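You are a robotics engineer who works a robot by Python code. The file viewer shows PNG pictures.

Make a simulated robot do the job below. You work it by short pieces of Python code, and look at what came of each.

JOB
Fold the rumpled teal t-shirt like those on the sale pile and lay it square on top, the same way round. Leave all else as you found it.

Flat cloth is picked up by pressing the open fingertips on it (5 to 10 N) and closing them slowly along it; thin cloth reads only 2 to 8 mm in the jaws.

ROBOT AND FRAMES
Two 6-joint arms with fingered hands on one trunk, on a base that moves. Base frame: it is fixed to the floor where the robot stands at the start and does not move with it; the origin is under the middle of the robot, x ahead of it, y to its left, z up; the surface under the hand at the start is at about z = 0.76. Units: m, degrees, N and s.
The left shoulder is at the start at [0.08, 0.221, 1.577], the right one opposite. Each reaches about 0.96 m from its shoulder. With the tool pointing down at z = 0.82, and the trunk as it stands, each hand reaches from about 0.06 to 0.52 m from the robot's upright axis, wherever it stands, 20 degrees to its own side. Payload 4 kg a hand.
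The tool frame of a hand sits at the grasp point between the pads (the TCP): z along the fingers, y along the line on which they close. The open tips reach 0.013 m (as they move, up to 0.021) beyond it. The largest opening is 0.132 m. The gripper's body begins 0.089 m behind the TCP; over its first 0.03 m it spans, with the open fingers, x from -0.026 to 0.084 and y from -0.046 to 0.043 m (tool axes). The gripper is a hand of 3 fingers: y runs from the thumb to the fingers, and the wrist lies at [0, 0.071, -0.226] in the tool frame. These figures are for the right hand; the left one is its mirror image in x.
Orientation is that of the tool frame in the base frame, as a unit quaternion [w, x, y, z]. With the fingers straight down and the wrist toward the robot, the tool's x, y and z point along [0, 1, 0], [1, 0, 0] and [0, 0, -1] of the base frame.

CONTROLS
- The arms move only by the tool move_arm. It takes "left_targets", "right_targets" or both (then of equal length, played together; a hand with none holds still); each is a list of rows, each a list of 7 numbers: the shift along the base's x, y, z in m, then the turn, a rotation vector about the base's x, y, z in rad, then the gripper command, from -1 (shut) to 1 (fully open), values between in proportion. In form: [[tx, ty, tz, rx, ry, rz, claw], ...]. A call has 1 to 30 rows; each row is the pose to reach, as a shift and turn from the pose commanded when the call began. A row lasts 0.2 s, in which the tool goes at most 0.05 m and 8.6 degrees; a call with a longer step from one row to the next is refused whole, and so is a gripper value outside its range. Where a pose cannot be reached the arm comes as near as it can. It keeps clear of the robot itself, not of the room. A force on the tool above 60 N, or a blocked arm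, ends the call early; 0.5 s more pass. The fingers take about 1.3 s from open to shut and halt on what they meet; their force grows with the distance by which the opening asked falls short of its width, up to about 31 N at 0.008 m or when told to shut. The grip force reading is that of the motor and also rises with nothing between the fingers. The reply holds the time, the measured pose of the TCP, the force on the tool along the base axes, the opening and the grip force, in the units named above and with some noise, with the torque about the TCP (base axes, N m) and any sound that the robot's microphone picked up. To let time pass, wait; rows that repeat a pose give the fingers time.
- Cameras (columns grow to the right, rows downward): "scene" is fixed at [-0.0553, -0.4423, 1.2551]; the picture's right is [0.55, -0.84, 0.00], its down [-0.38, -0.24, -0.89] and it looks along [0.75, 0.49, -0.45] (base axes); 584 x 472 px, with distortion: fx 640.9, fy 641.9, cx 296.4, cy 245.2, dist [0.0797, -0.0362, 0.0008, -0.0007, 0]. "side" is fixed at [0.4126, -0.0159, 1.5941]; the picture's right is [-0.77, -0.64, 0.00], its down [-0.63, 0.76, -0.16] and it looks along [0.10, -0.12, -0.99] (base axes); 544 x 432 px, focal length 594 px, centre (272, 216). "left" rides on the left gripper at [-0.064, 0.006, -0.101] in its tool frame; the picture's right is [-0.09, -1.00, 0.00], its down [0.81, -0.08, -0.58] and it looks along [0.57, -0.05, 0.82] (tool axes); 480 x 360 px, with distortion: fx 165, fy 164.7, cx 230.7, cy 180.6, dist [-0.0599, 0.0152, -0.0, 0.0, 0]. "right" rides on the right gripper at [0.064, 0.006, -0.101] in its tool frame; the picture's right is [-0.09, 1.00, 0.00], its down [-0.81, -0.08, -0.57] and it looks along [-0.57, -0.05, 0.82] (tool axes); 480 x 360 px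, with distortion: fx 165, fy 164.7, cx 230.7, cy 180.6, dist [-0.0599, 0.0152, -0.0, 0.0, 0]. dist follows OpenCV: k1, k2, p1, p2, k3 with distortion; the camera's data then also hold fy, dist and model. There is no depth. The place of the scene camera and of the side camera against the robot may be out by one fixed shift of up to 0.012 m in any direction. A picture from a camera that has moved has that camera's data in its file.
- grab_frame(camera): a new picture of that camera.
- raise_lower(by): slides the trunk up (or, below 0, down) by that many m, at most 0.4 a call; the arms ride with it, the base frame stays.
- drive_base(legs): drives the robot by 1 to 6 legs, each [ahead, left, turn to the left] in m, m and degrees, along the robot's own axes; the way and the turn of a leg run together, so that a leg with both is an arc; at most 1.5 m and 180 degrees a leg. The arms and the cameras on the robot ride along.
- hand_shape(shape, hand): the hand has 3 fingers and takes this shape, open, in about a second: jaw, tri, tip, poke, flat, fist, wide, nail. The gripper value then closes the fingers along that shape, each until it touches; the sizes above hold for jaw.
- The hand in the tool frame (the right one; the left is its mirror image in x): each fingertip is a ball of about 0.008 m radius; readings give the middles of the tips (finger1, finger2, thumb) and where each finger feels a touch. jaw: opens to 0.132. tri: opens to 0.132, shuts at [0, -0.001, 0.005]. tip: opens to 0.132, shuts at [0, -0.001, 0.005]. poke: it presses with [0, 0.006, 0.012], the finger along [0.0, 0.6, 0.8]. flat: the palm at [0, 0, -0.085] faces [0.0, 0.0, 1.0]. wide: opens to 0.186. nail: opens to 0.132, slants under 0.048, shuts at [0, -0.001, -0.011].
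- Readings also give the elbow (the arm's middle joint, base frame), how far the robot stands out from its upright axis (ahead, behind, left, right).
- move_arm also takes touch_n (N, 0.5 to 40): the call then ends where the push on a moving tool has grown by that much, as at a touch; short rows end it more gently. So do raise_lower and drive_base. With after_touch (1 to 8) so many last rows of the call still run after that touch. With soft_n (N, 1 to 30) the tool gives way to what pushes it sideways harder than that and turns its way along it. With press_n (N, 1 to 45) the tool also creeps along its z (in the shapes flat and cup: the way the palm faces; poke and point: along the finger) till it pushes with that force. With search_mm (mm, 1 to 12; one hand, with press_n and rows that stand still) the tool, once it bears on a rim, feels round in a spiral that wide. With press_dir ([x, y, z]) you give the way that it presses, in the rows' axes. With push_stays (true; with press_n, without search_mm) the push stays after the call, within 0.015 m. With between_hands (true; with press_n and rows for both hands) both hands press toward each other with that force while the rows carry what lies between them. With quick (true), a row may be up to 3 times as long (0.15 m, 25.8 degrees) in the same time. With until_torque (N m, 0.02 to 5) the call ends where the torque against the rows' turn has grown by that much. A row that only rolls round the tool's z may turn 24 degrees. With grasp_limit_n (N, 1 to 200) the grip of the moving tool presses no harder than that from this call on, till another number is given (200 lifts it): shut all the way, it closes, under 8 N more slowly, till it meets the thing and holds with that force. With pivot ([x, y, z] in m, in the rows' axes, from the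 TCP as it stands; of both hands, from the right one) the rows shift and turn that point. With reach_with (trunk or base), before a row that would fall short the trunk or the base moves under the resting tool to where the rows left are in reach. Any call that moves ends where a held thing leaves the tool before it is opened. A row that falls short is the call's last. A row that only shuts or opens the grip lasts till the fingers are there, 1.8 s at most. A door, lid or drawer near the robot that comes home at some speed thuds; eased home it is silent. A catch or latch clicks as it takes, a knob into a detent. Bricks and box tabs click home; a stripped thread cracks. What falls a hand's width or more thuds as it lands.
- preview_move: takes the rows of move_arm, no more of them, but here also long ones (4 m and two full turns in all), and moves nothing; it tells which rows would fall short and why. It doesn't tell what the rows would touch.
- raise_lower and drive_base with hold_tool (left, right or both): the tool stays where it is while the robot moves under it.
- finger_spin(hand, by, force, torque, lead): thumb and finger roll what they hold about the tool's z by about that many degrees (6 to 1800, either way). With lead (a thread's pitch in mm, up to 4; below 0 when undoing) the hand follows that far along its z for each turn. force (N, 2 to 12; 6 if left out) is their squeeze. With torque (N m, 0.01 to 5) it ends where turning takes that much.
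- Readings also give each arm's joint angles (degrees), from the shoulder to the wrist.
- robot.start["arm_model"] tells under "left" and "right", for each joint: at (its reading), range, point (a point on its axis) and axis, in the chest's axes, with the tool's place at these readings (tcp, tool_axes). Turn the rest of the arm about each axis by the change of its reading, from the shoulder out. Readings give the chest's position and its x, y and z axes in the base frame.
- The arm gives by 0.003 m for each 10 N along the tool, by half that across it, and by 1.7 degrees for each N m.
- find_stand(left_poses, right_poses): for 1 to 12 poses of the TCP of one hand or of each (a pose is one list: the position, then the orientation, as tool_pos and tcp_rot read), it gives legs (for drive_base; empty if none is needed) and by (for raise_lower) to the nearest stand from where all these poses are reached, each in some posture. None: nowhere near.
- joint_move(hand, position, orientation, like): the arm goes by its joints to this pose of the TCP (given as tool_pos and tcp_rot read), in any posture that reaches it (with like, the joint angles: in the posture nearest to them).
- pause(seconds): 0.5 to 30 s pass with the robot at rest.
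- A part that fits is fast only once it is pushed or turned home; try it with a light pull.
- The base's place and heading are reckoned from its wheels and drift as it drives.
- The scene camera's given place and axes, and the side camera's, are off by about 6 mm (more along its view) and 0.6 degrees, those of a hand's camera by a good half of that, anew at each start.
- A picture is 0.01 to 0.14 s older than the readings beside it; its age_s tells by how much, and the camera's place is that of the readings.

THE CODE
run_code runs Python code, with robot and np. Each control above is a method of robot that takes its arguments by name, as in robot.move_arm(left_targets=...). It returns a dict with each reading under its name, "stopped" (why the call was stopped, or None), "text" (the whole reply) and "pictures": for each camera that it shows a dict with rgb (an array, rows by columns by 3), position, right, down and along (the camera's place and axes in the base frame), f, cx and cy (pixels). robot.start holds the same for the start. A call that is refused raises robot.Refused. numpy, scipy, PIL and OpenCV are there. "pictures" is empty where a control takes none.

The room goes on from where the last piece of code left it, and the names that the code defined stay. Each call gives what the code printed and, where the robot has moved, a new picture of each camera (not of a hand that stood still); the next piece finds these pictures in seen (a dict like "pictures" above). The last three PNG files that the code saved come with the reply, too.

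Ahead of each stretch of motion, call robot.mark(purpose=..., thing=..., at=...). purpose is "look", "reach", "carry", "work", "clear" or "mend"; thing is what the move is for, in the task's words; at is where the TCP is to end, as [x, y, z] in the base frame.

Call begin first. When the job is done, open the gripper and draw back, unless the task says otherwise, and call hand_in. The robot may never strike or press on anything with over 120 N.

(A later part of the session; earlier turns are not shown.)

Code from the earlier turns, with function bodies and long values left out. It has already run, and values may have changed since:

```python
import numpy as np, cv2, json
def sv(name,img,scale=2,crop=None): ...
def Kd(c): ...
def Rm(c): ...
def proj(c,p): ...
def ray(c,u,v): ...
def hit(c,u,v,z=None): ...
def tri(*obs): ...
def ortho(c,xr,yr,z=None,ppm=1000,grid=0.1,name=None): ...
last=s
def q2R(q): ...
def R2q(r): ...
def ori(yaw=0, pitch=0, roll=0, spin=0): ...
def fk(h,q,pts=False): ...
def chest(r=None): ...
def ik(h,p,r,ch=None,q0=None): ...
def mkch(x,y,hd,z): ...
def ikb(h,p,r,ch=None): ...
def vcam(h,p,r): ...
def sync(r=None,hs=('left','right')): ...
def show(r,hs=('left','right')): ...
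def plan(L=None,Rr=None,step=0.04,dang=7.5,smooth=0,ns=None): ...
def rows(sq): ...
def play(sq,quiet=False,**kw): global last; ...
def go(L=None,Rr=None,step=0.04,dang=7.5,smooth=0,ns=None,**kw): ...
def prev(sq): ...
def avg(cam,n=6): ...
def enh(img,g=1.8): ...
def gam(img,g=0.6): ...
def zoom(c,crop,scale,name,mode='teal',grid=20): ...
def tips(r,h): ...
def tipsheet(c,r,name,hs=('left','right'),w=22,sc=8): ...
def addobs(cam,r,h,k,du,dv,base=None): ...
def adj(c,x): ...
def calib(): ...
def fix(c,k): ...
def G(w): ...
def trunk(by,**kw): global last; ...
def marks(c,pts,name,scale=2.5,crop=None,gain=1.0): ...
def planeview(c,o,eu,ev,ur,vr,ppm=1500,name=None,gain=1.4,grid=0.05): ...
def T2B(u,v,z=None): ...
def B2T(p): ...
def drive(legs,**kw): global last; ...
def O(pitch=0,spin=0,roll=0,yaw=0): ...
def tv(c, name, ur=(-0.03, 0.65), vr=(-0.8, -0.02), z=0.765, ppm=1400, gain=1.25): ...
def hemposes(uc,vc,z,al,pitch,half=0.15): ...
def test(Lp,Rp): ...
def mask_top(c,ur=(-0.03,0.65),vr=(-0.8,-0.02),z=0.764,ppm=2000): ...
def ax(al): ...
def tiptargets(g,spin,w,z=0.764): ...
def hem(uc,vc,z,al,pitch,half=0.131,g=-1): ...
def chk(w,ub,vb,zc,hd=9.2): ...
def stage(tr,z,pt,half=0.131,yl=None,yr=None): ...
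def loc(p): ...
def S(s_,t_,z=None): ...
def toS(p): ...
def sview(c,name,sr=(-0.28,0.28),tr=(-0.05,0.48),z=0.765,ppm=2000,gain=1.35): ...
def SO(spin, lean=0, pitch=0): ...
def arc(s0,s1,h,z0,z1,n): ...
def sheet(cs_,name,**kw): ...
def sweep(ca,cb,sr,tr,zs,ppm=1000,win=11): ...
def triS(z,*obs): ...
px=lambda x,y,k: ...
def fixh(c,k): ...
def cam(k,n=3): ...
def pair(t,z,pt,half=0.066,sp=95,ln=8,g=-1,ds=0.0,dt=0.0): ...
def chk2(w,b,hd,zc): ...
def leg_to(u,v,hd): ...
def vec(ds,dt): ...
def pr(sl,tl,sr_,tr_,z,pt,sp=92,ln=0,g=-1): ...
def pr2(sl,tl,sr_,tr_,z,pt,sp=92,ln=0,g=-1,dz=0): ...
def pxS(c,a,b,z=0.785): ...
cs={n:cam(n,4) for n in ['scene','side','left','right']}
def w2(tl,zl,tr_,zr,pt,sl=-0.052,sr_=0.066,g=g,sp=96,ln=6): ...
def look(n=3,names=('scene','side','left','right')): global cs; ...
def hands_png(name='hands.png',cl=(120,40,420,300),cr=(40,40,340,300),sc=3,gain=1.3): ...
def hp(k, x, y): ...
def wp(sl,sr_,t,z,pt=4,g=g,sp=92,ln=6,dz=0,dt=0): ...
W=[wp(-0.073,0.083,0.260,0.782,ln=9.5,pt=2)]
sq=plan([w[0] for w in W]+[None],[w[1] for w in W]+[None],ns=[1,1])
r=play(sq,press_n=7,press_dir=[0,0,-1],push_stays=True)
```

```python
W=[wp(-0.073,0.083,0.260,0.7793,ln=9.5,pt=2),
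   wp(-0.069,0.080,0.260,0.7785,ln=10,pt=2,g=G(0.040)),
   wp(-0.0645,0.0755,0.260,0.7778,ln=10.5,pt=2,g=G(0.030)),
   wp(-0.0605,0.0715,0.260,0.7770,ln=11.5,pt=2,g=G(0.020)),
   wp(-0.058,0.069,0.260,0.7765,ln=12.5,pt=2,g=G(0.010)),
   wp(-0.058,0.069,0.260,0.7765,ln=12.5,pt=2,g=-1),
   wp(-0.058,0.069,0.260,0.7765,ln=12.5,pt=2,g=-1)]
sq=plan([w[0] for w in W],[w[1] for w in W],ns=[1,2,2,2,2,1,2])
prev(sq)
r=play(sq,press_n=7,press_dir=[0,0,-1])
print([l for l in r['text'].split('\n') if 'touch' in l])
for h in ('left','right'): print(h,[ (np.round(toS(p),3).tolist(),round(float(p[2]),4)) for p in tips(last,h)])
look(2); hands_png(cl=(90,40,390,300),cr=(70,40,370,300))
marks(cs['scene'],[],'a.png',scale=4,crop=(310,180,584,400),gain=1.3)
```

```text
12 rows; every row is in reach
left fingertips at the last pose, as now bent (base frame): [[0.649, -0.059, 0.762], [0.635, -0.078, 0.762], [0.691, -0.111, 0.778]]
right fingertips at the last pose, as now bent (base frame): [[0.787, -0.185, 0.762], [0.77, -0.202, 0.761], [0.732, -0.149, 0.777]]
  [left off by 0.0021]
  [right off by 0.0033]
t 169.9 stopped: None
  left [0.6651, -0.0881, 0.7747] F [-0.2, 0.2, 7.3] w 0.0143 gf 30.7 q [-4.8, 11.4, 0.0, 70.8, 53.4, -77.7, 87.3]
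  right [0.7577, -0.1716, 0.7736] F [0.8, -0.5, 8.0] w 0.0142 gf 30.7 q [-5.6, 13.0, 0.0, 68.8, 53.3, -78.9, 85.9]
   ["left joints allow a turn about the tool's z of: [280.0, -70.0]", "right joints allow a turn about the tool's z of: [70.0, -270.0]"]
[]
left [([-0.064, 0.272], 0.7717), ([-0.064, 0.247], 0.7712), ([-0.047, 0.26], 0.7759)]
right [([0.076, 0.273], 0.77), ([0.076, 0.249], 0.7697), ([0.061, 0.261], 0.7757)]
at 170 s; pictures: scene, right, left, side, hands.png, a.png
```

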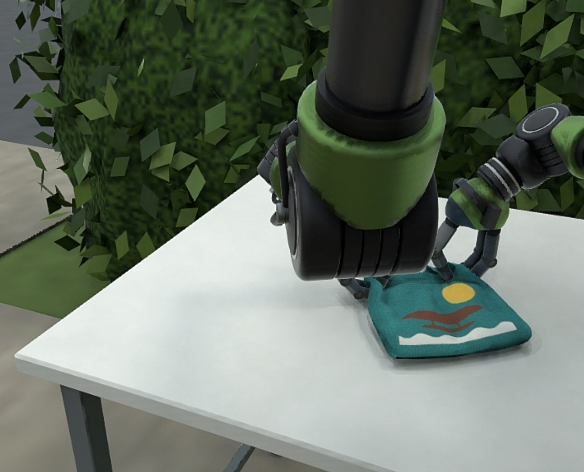

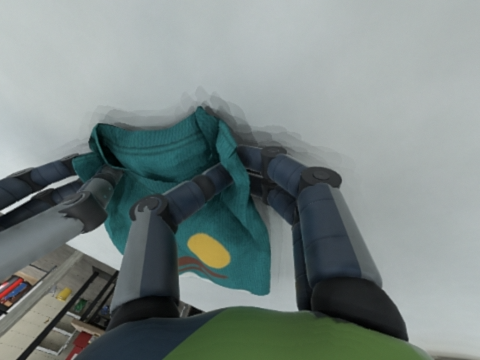

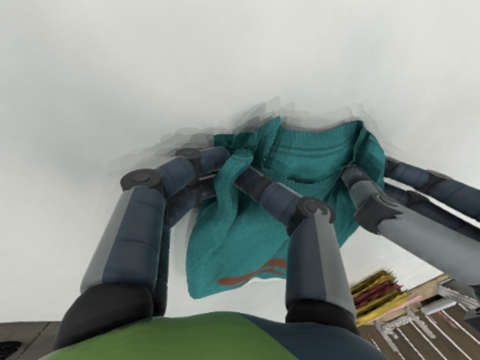

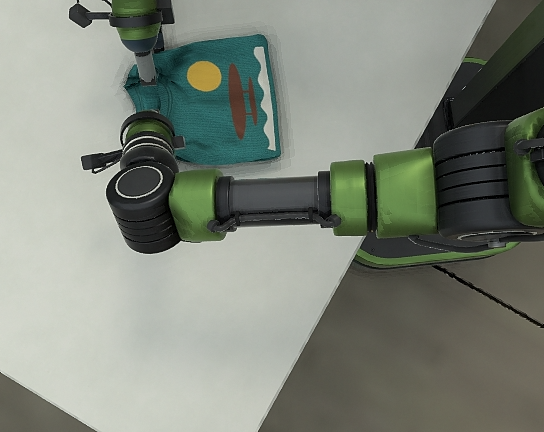

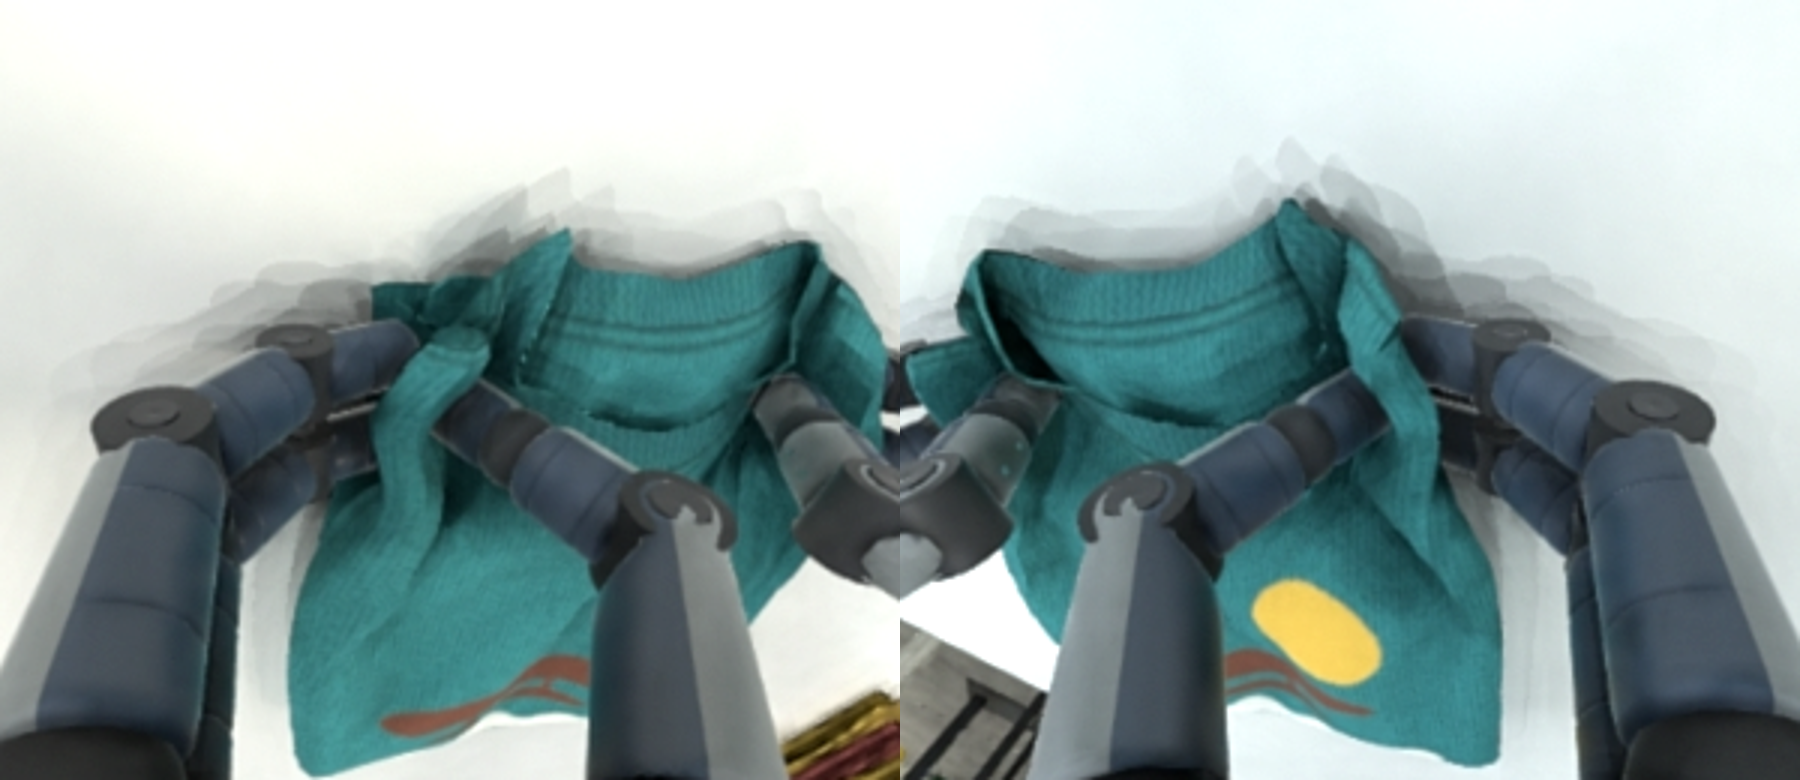

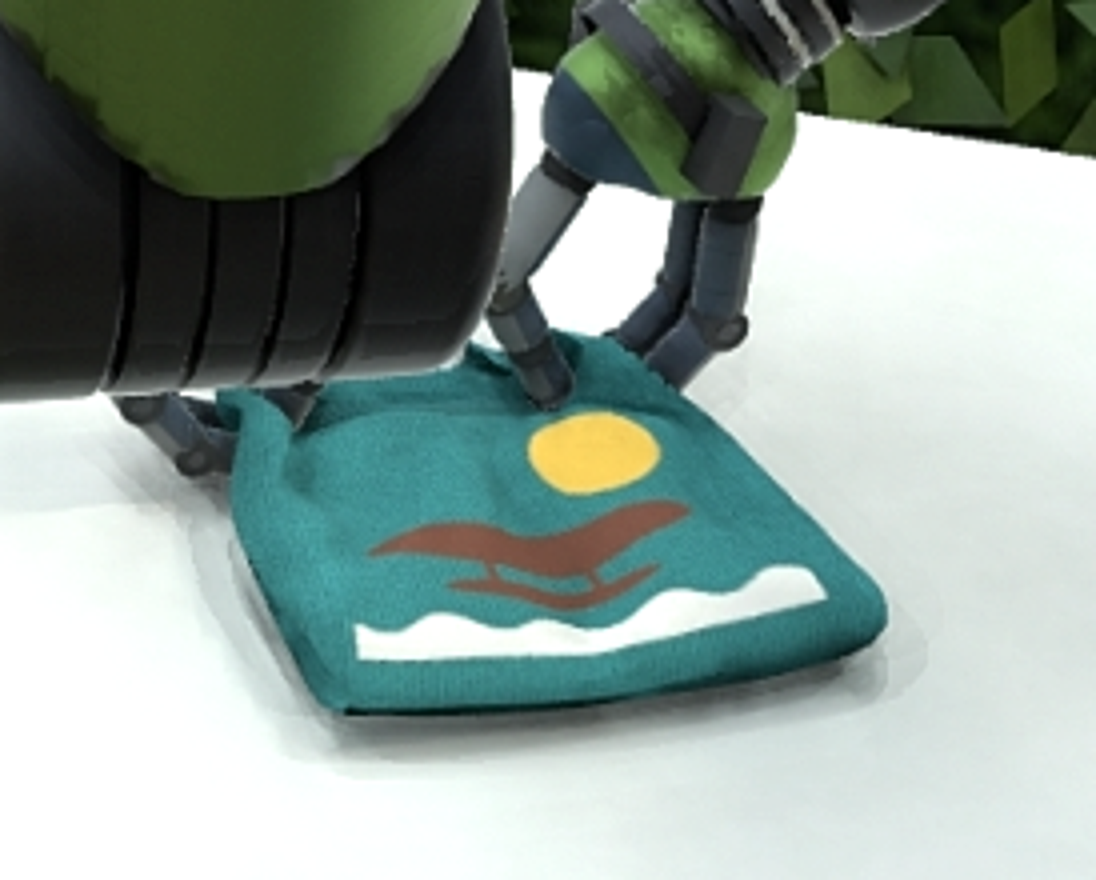

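```python
robot.mark(purpose="carry",thing="folded teal t-shirt",at=list(S(0.069,0.257,0.808)))
W=[wp(-0.058,0.069,0.257,0.808,ln=12.5,pt=8,g=-1)]
r=go([w[0] for w in W],[w[1] for w in W],ns=[4])
look(3); hands_png(cl=(90,40,390,300),cr=(70,40,370,300))
marks(cs['scene'],[],'a.png',scale=4,crop=(310,180,584,400),gain=1.3)
marks(cs['side'],[],'b.png',scale=5,crop=(100,10,320,200),gain=1.5)
```

```text
t 171.5 stopped: None
  left [0.6628, -0.0895, 0.8041] F [0.7, 0.6, -0.6] w 0.0137 gf 31.2 q [-5.1, 6.7, 0.0, 81.9, 52.7, -78.0, 87.8]
  right [0.7549, -0.1756, 0.8041] F [-0.1, 0.4, 0.7] w 0.0136 gf 31.1 q [-5.8, 7.7, 0.0, 80.5, 52.9, -79.3, 86.5]
   ["left joints allow a turn about the tool's z of: [80.0, -70.0]", "right joints allow a turn about the tool's z of: [70.0, -80.0]"]
at 171 s; pictures: scene, right, left, side, hands.png, a.png, b.png
```

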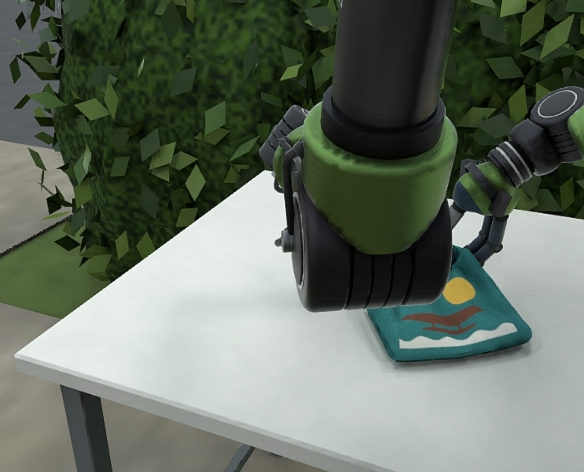

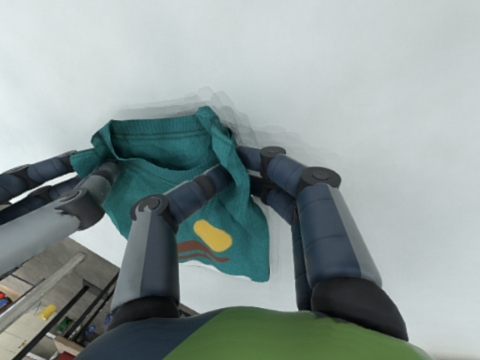

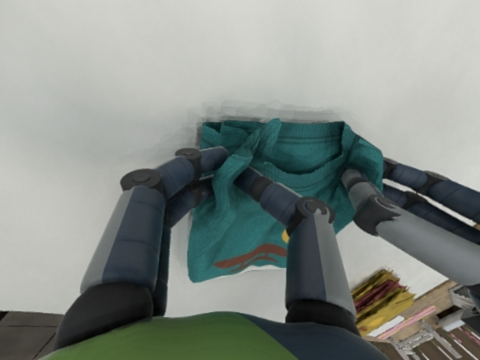

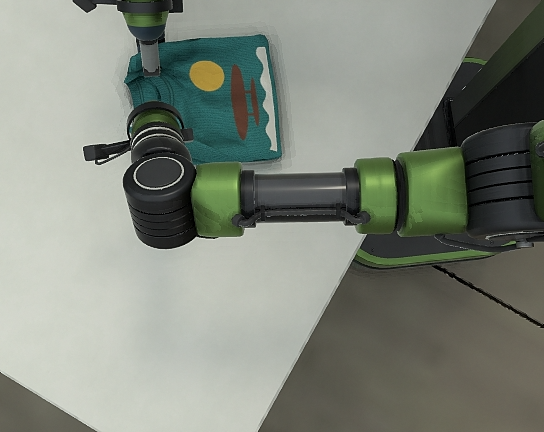

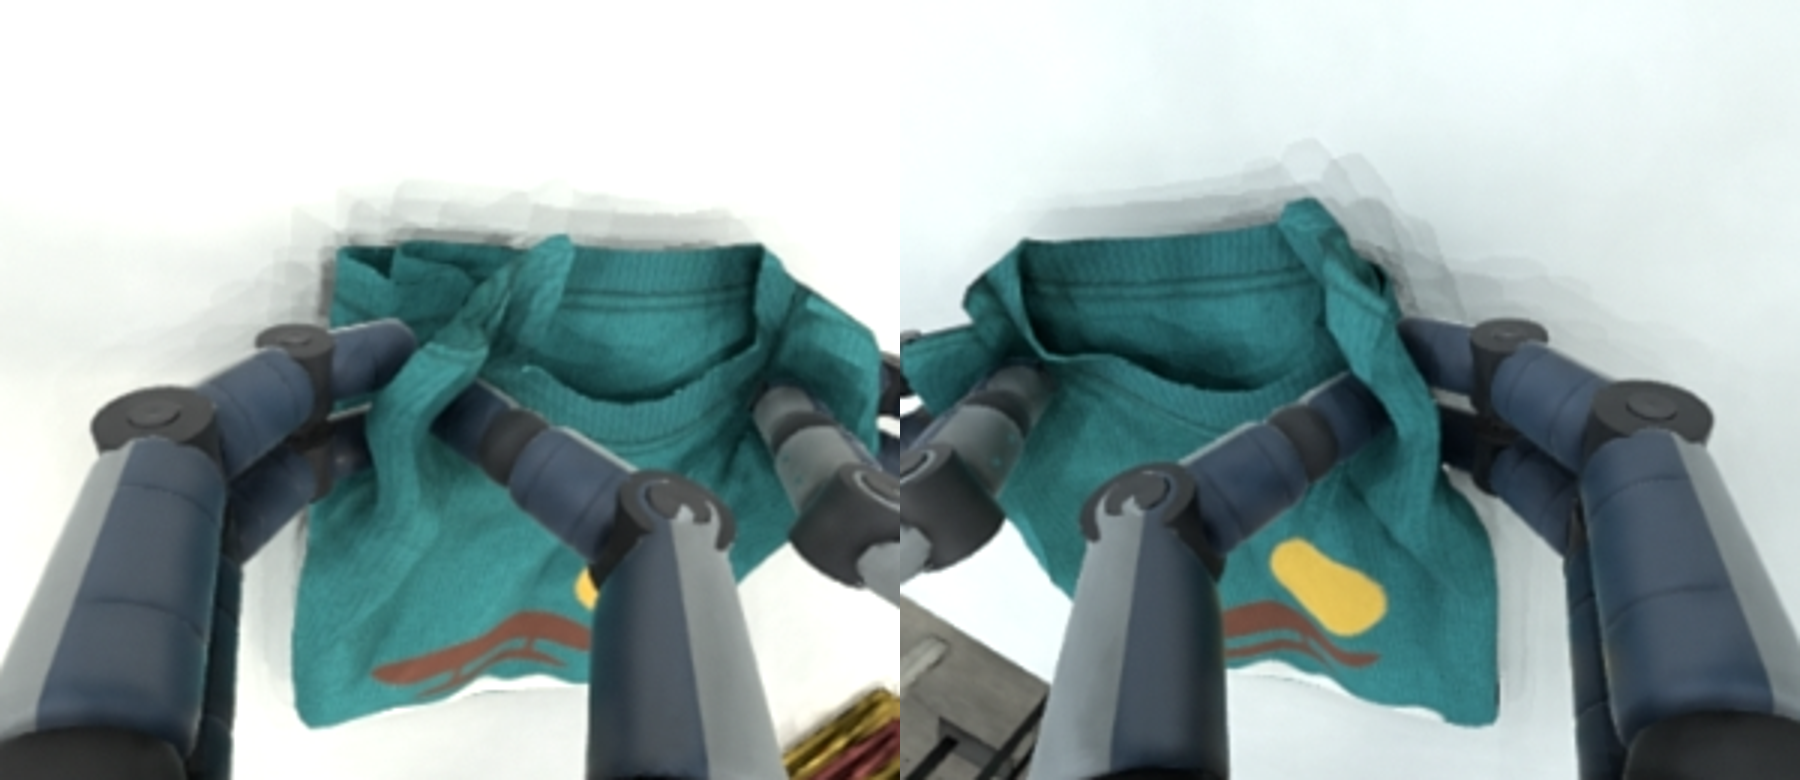

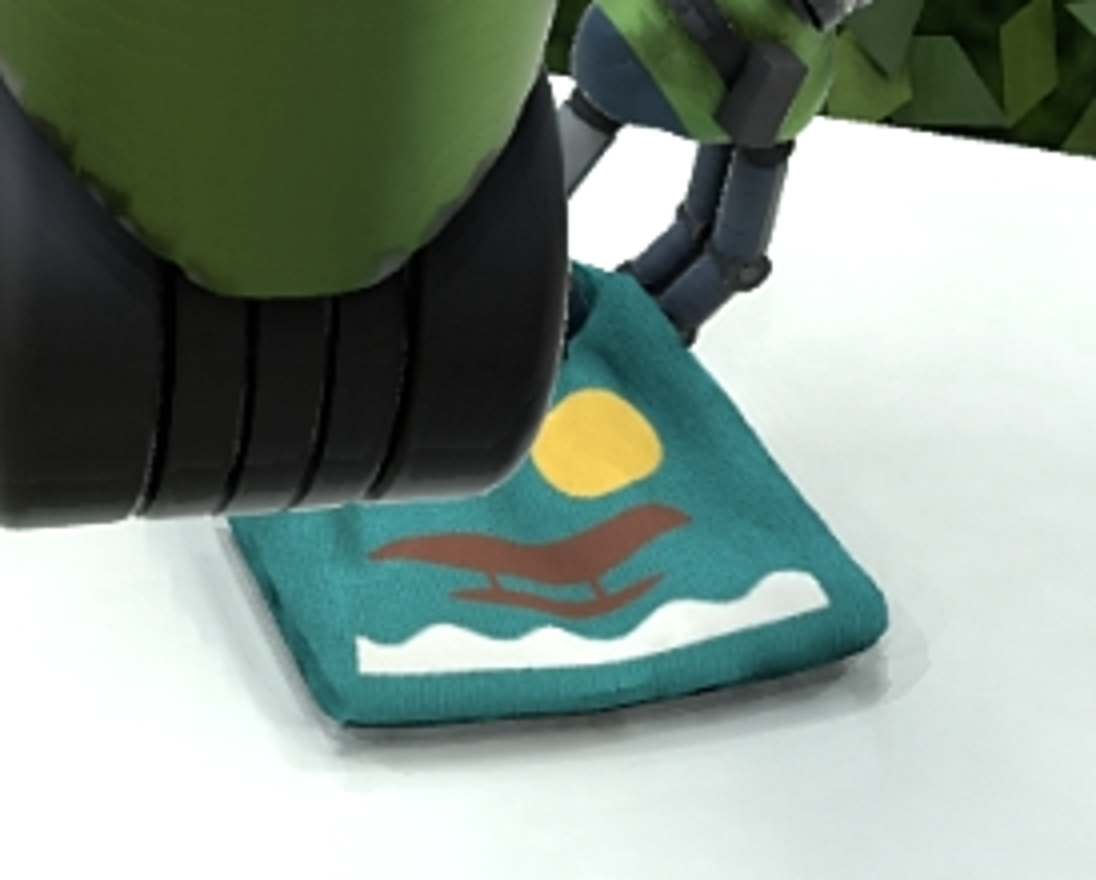

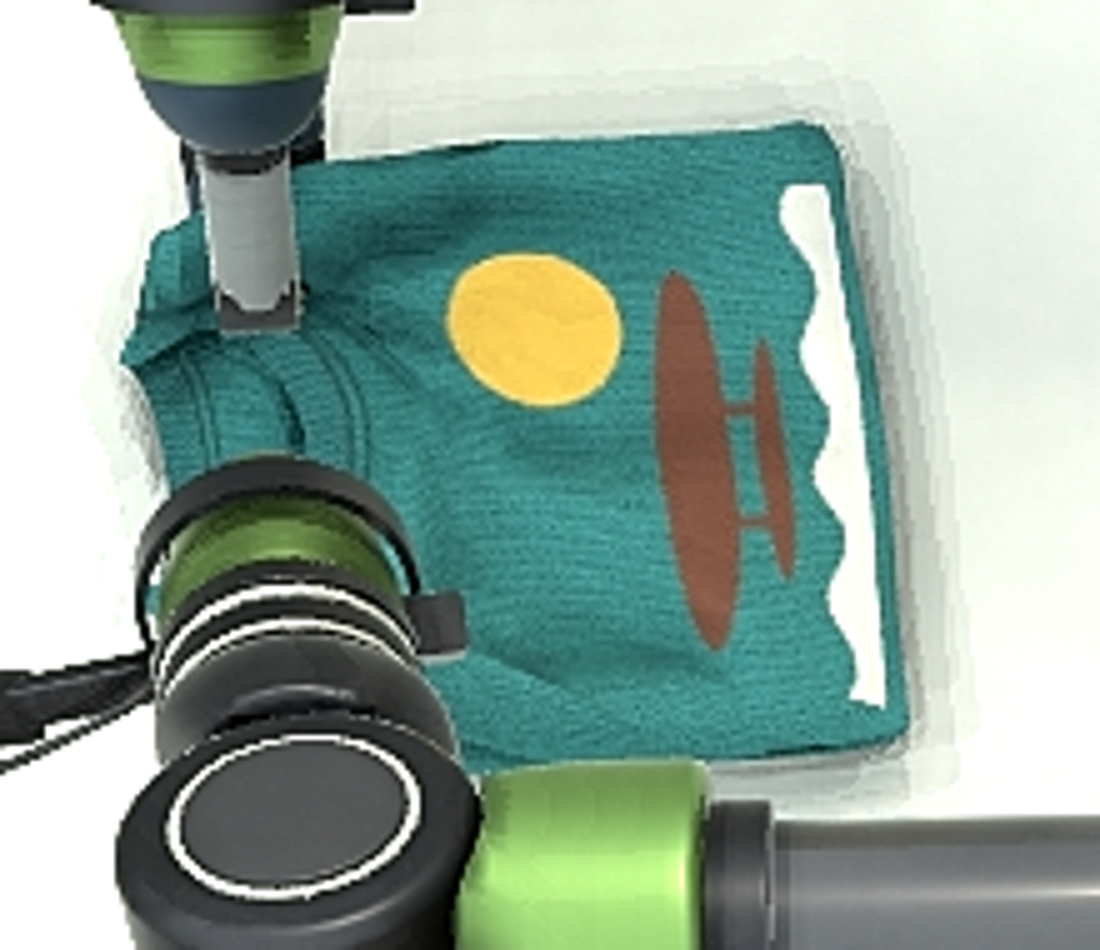

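```python
def hp(k,x,y,cl=(90,40),cr=(70,40)):
    if k=='left': return (cs[k],cl[0]+(x+.5)/3-.5,cl[1]+(y+.5)/3-.5)
    return (cs[k],cr[0]+(x-900+.5)/3-.5,cr[1]+(y+.5)/3-.5)
for nm,k,x,y in [('hemL','left',338,247),('hemL2','left',330,310),('hemL3','left',312,520),('hemR','right',1385,265)]:
    for z in (0.762,0.77):
        c,u,v=hp(k,x,y); print(nm,z,np.round(toS(hit(c,u,v,z)),3))
look(6)
pts=[S(-0.072,0.29,0.765),S(0.087,0.29,0.765),S(0.09,0.25,0.765),S(-0.078,0.25,0.765)]
marks(cs['right'],pts,'a.png',scale=8,crop=(160,70,300,220),gain=2.0)
marks(cs['left'],pts,'b.png',scale=8,crop=(160,80,300,230),gain=2.0)
```

```text
hemL 0.762 [-0.071  0.286]
hemL 0.77 [-0.072  0.288]
hemL2 0.762 [-0.073  0.268]
hemL2 0.77 [-0.074  0.27 ]
hemL3 0.762 [-0.079  0.188]
hemL3 0.77 [-0.079  0.195]
hemR 0.762 [0.057 0.279]
hemR 0.77 [0.059 0.281]
at 171 s; pictures: a.png, b.png
```

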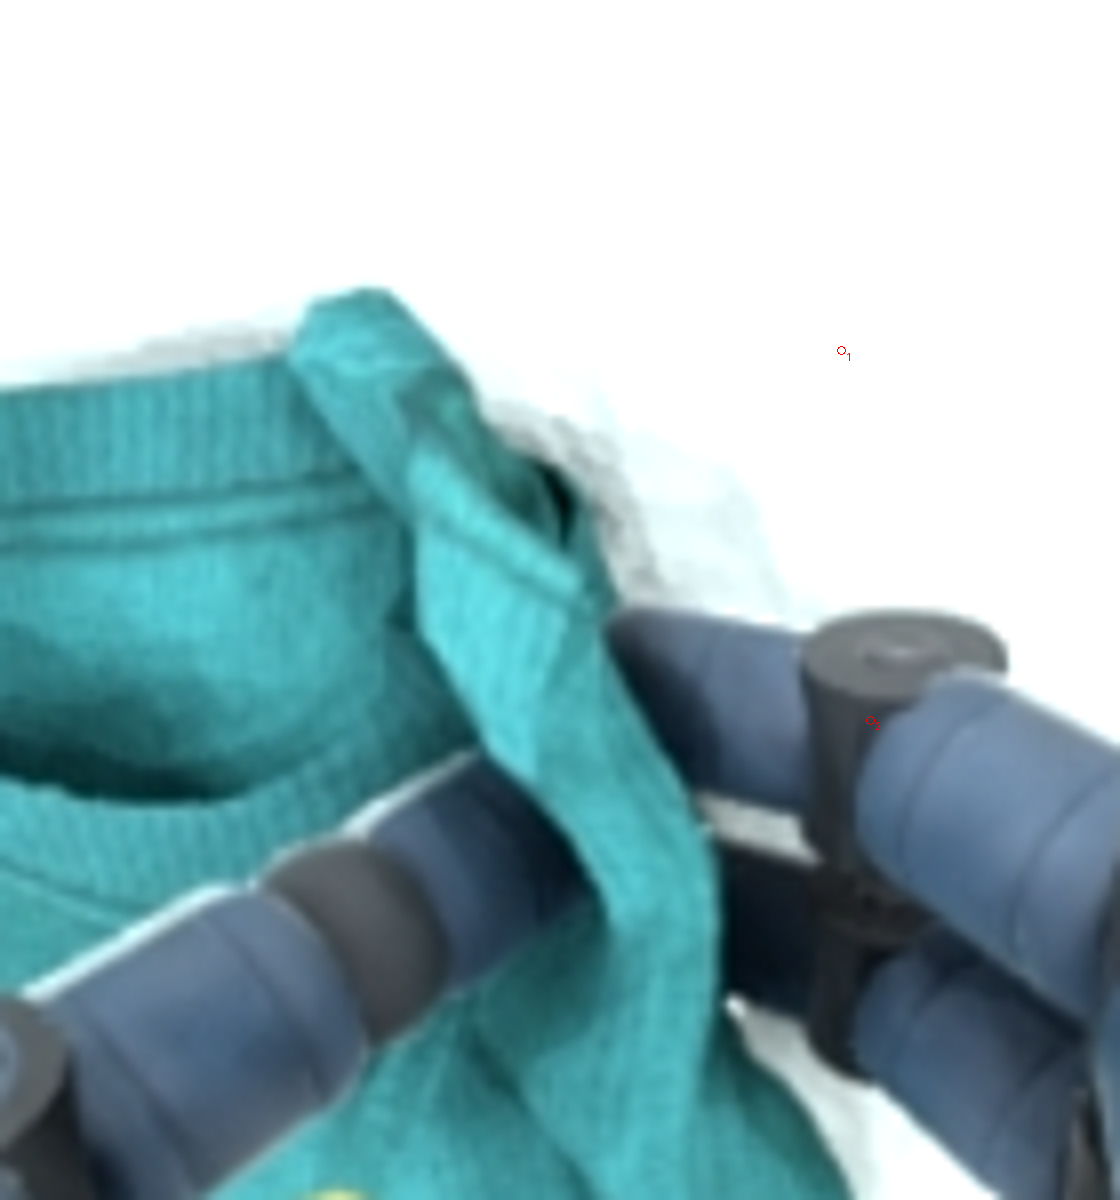

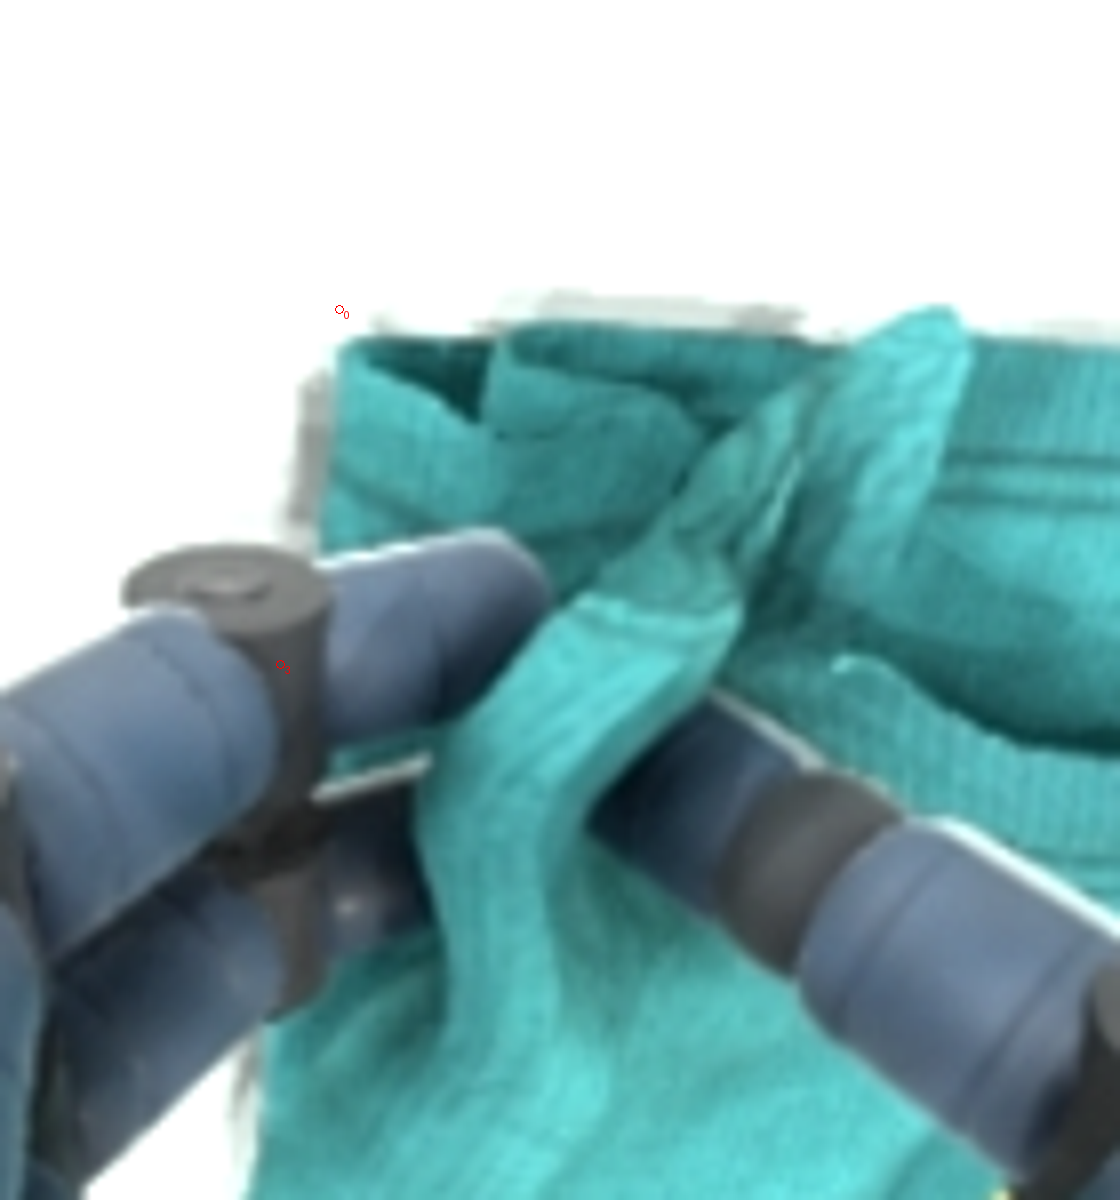

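```python
robot.mark(purpose="mend",thing="folded teal t-shirt",at=list(S(-0.060,0.258,0.781)))
def L_(s,t,z,ln,pt,g,sp=92): return (S(s,t,z),SO(sp,-ln,pt),g)
def R_(s,t,z,ln,pt,g,sp=92): return (S(s,t,z),SO(-sp,ln,pt),g)
Lw=[L_(-0.058,0.259,0.788,12.5,2,-1),L_(-0.061,0.259,0.788,12,2,G(0.047)),L_(-0.061,0.259,0.788,11,2,G(0.047)),L_(-0.061,0.258,0.782,10.5,2,G(0.047))]
Rw=[R_(0.064,0.260,0.782,12.5,2,-1),None,None,None]
sq=plan(Lw,Rw,ns=[2,3,1,2])
prev(sq)
r=play(sq)
for h in ('left','right'): print(h,[ (np.round(toS(p),3).tolist(),round(float(p[2]),4)) for p in tips(last,h)])
look(3); hands_png(cl=(90,40,390,300),cr=(70,40,370,300))
marks(cs['scene'],[],'a.png',scale=4,crop=(310,180,584,400),gain=1.3)
```

```text
8 rows; every row is in reach
left fingertips at the last pose, as now bent (base frame): [[0.664, -0.073, 0.775], [0.648, -0.091, 0.774], [0.668, -0.093, 0.78]]
right fingertips at the last pose, as now bent (base frame): [[0.767, -0.167, 0.776], [0.751, -0.184, 0.775], [0.75, -0.167, 0.781]]
t 173.9 stopped: None
  left [0.6615, -0.0882, 0.7796] F [-1.3, 0.5, 4.2] w 0.0459 gf 0.0 q [-5.3, 10.9, 0.0, 73.4, 50.9, -78.9, 89.7]
  right [0.7522, -0.1707, 0.778] F [0.3, -0.6, 1.1] w 0.0136 gf 31.2 q [-6.2, 12.5, 0.0, 70.4, 53.2, -79.3, 87.0]
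   ["left joints allow a turn about the tool's z of: [280.0, -70.0]", "right joints allow a turn about the tool's z of: [70.0, -280.0]"]
left [([-0.089, 0.268], 0.7694), ([-0.088, 0.244], 0.7688), ([-0.027, 0.258], 0.7814)]
right [([0.07, 0.269], 0.7749), ([0.07, 0.245], 0.7736), ([0.057, 0.258], 0.7797)]
at 174 s; pictures: scene, right, left, side, hands.png, a.png
```

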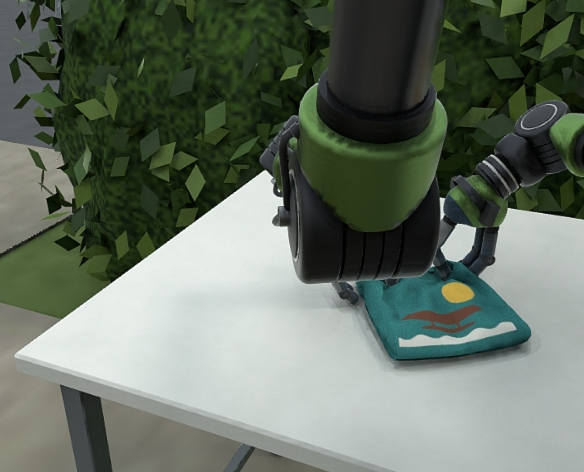

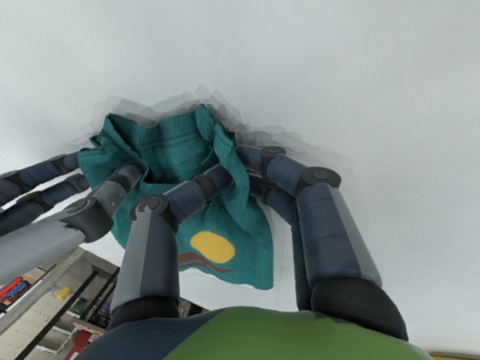

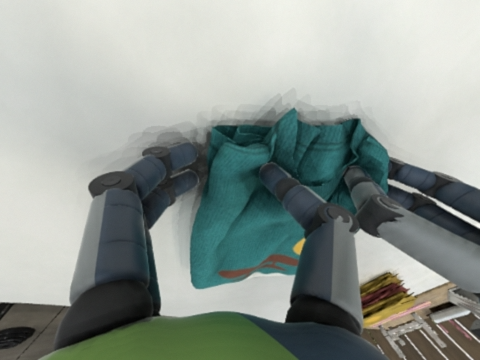

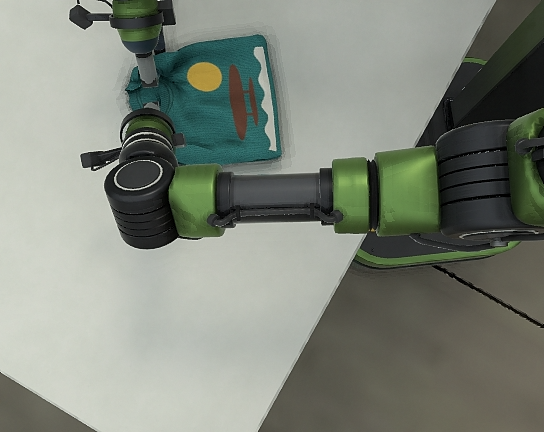

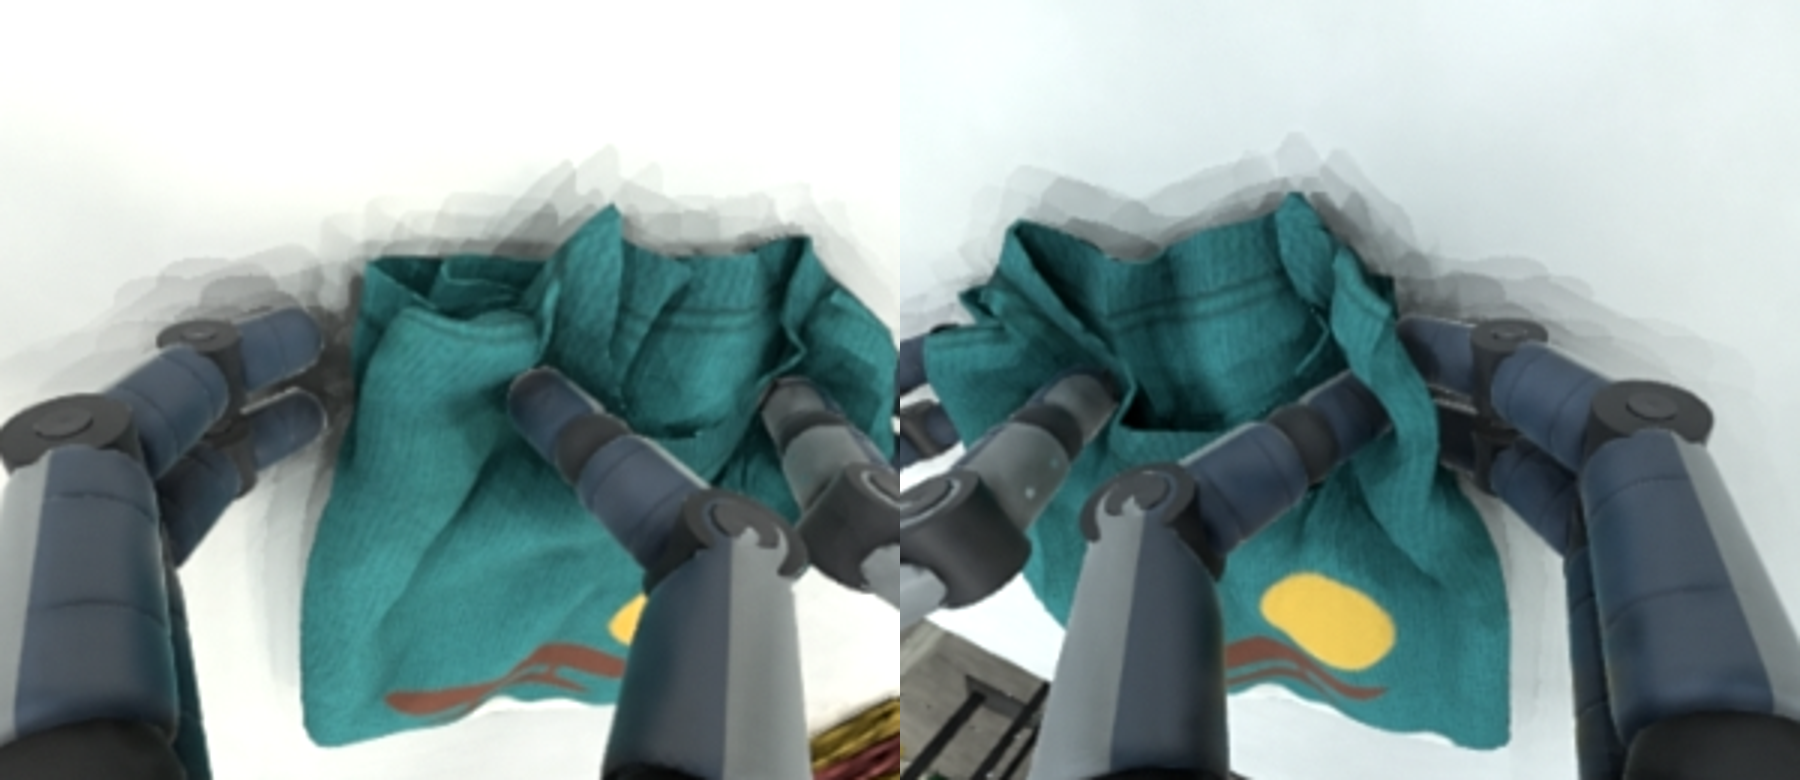

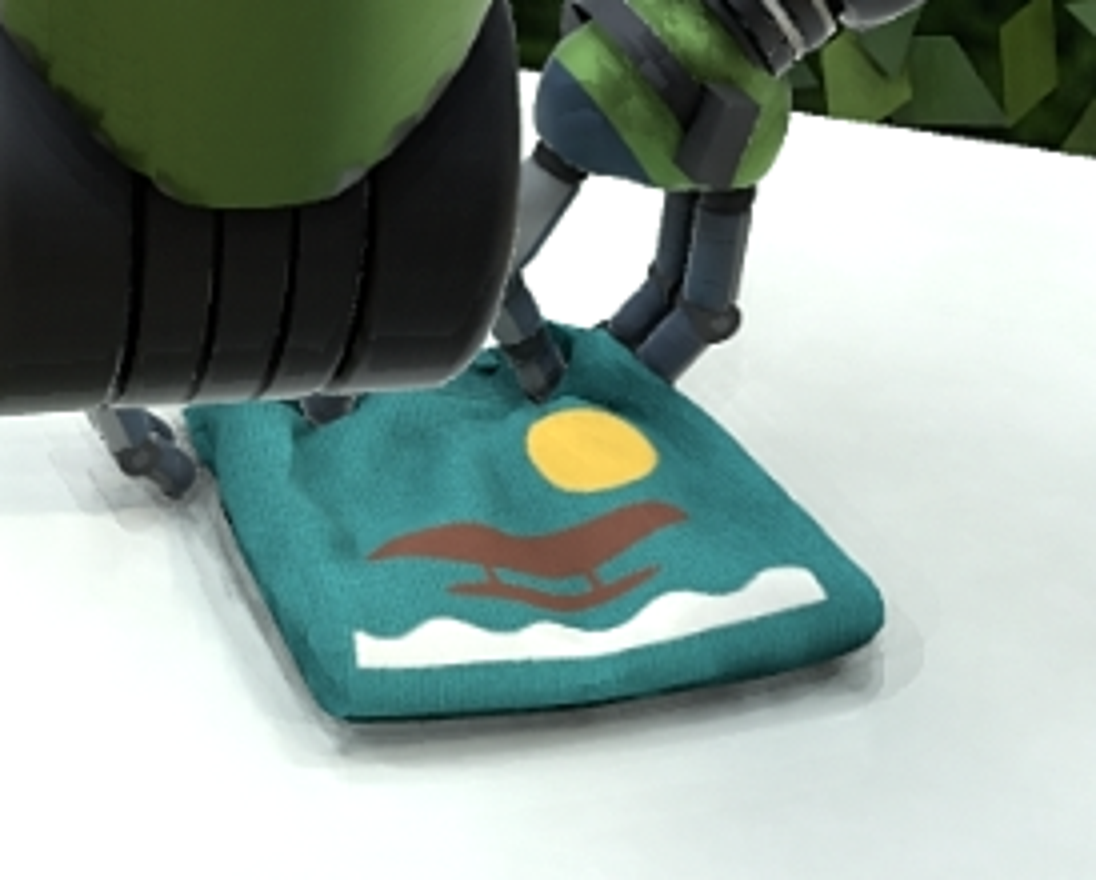

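```python
Lw=[L_(-0.061,0.258,0.782,10.5,2,G(0.047)),
    L_(-0.0555,0.258,0.7815,11.5,2,G(0.036)),
    L_(-0.051,0.258,0.781,13.5,2,G(0.026)),
    L_(-0.0465,0.258,0.7805,16.5,2,G(0.016)),
    L_(-0.043,0.258,0.780,20,2,G(0.008)),
    L_(-0.042,0.258,0.779,20,2,-1),
    L_(-0.042,0.258,0.779,20,2,-1)]
sq=plan(Lw,None,ns=[2,2,2,2,2,1,2])
prev(sq)
```

```text
13 rows; every row is in reach
left fingertips at the last pose, as now bent (base frame): [[0.663, -0.073, 0.76], [0.647, -0.091, 0.759], [0.699, -0.12, 0.782]]
at 174 s; pictures: scene, side
```

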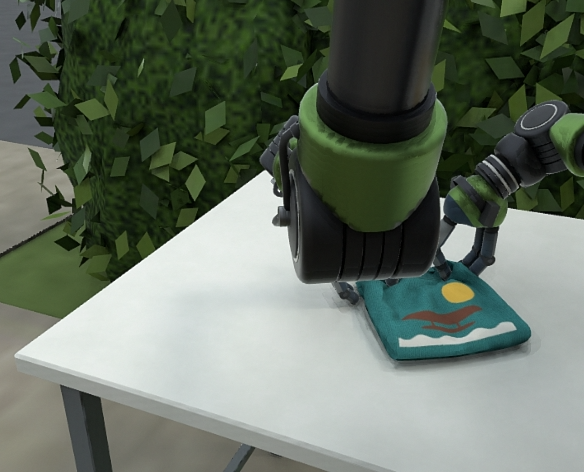

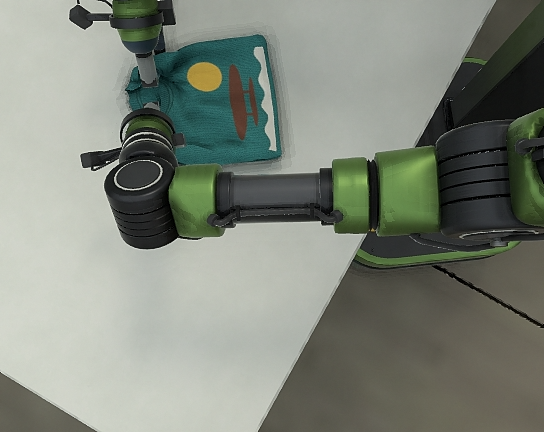

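```python
r=play(sq,press_n=8,press_dir=[0,0,-1])
print([l for l in r['text'].split('\n') if 'touch' in l])
for h in ('left','right'): print(h,[ (np.round(toS(p),3).tolist(),round(float(p[2]),4)) for p in tips(last,h)])
look(3); hands_png(cl=(90,40,390,300),cr=(70,40,370,300))
marks(cs['scene'],[],'a.png',scale=4,crop=(310,180,584,400),gain=1.3)
```

```text
[left off by 0.0048]
t 176.9 stopped: None
  left [0.675, -0.0983, 0.7743] F [-1.8, 1.4, 7.5] w 0.0136 gf 30.9 q [-3.4, 11.9, 0.0, 67.2, 61.5, -78.2, 82.3]
   ["left joints allow a turn about the tool's z of: [270.0, -70.0]"]
[]
left [([-0.052, 0.27], 0.7686), ([-0.051, 0.246], 0.7681), ([-0.036, 0.259], 0.7767)]
right [([0.07, 0.269], 0.7748), ([0.07, 0.245], 0.7735), ([0.057, 0.258], 0.7796)]
at 177 s; pictures: scene, left, side, hands.png, a.png
```

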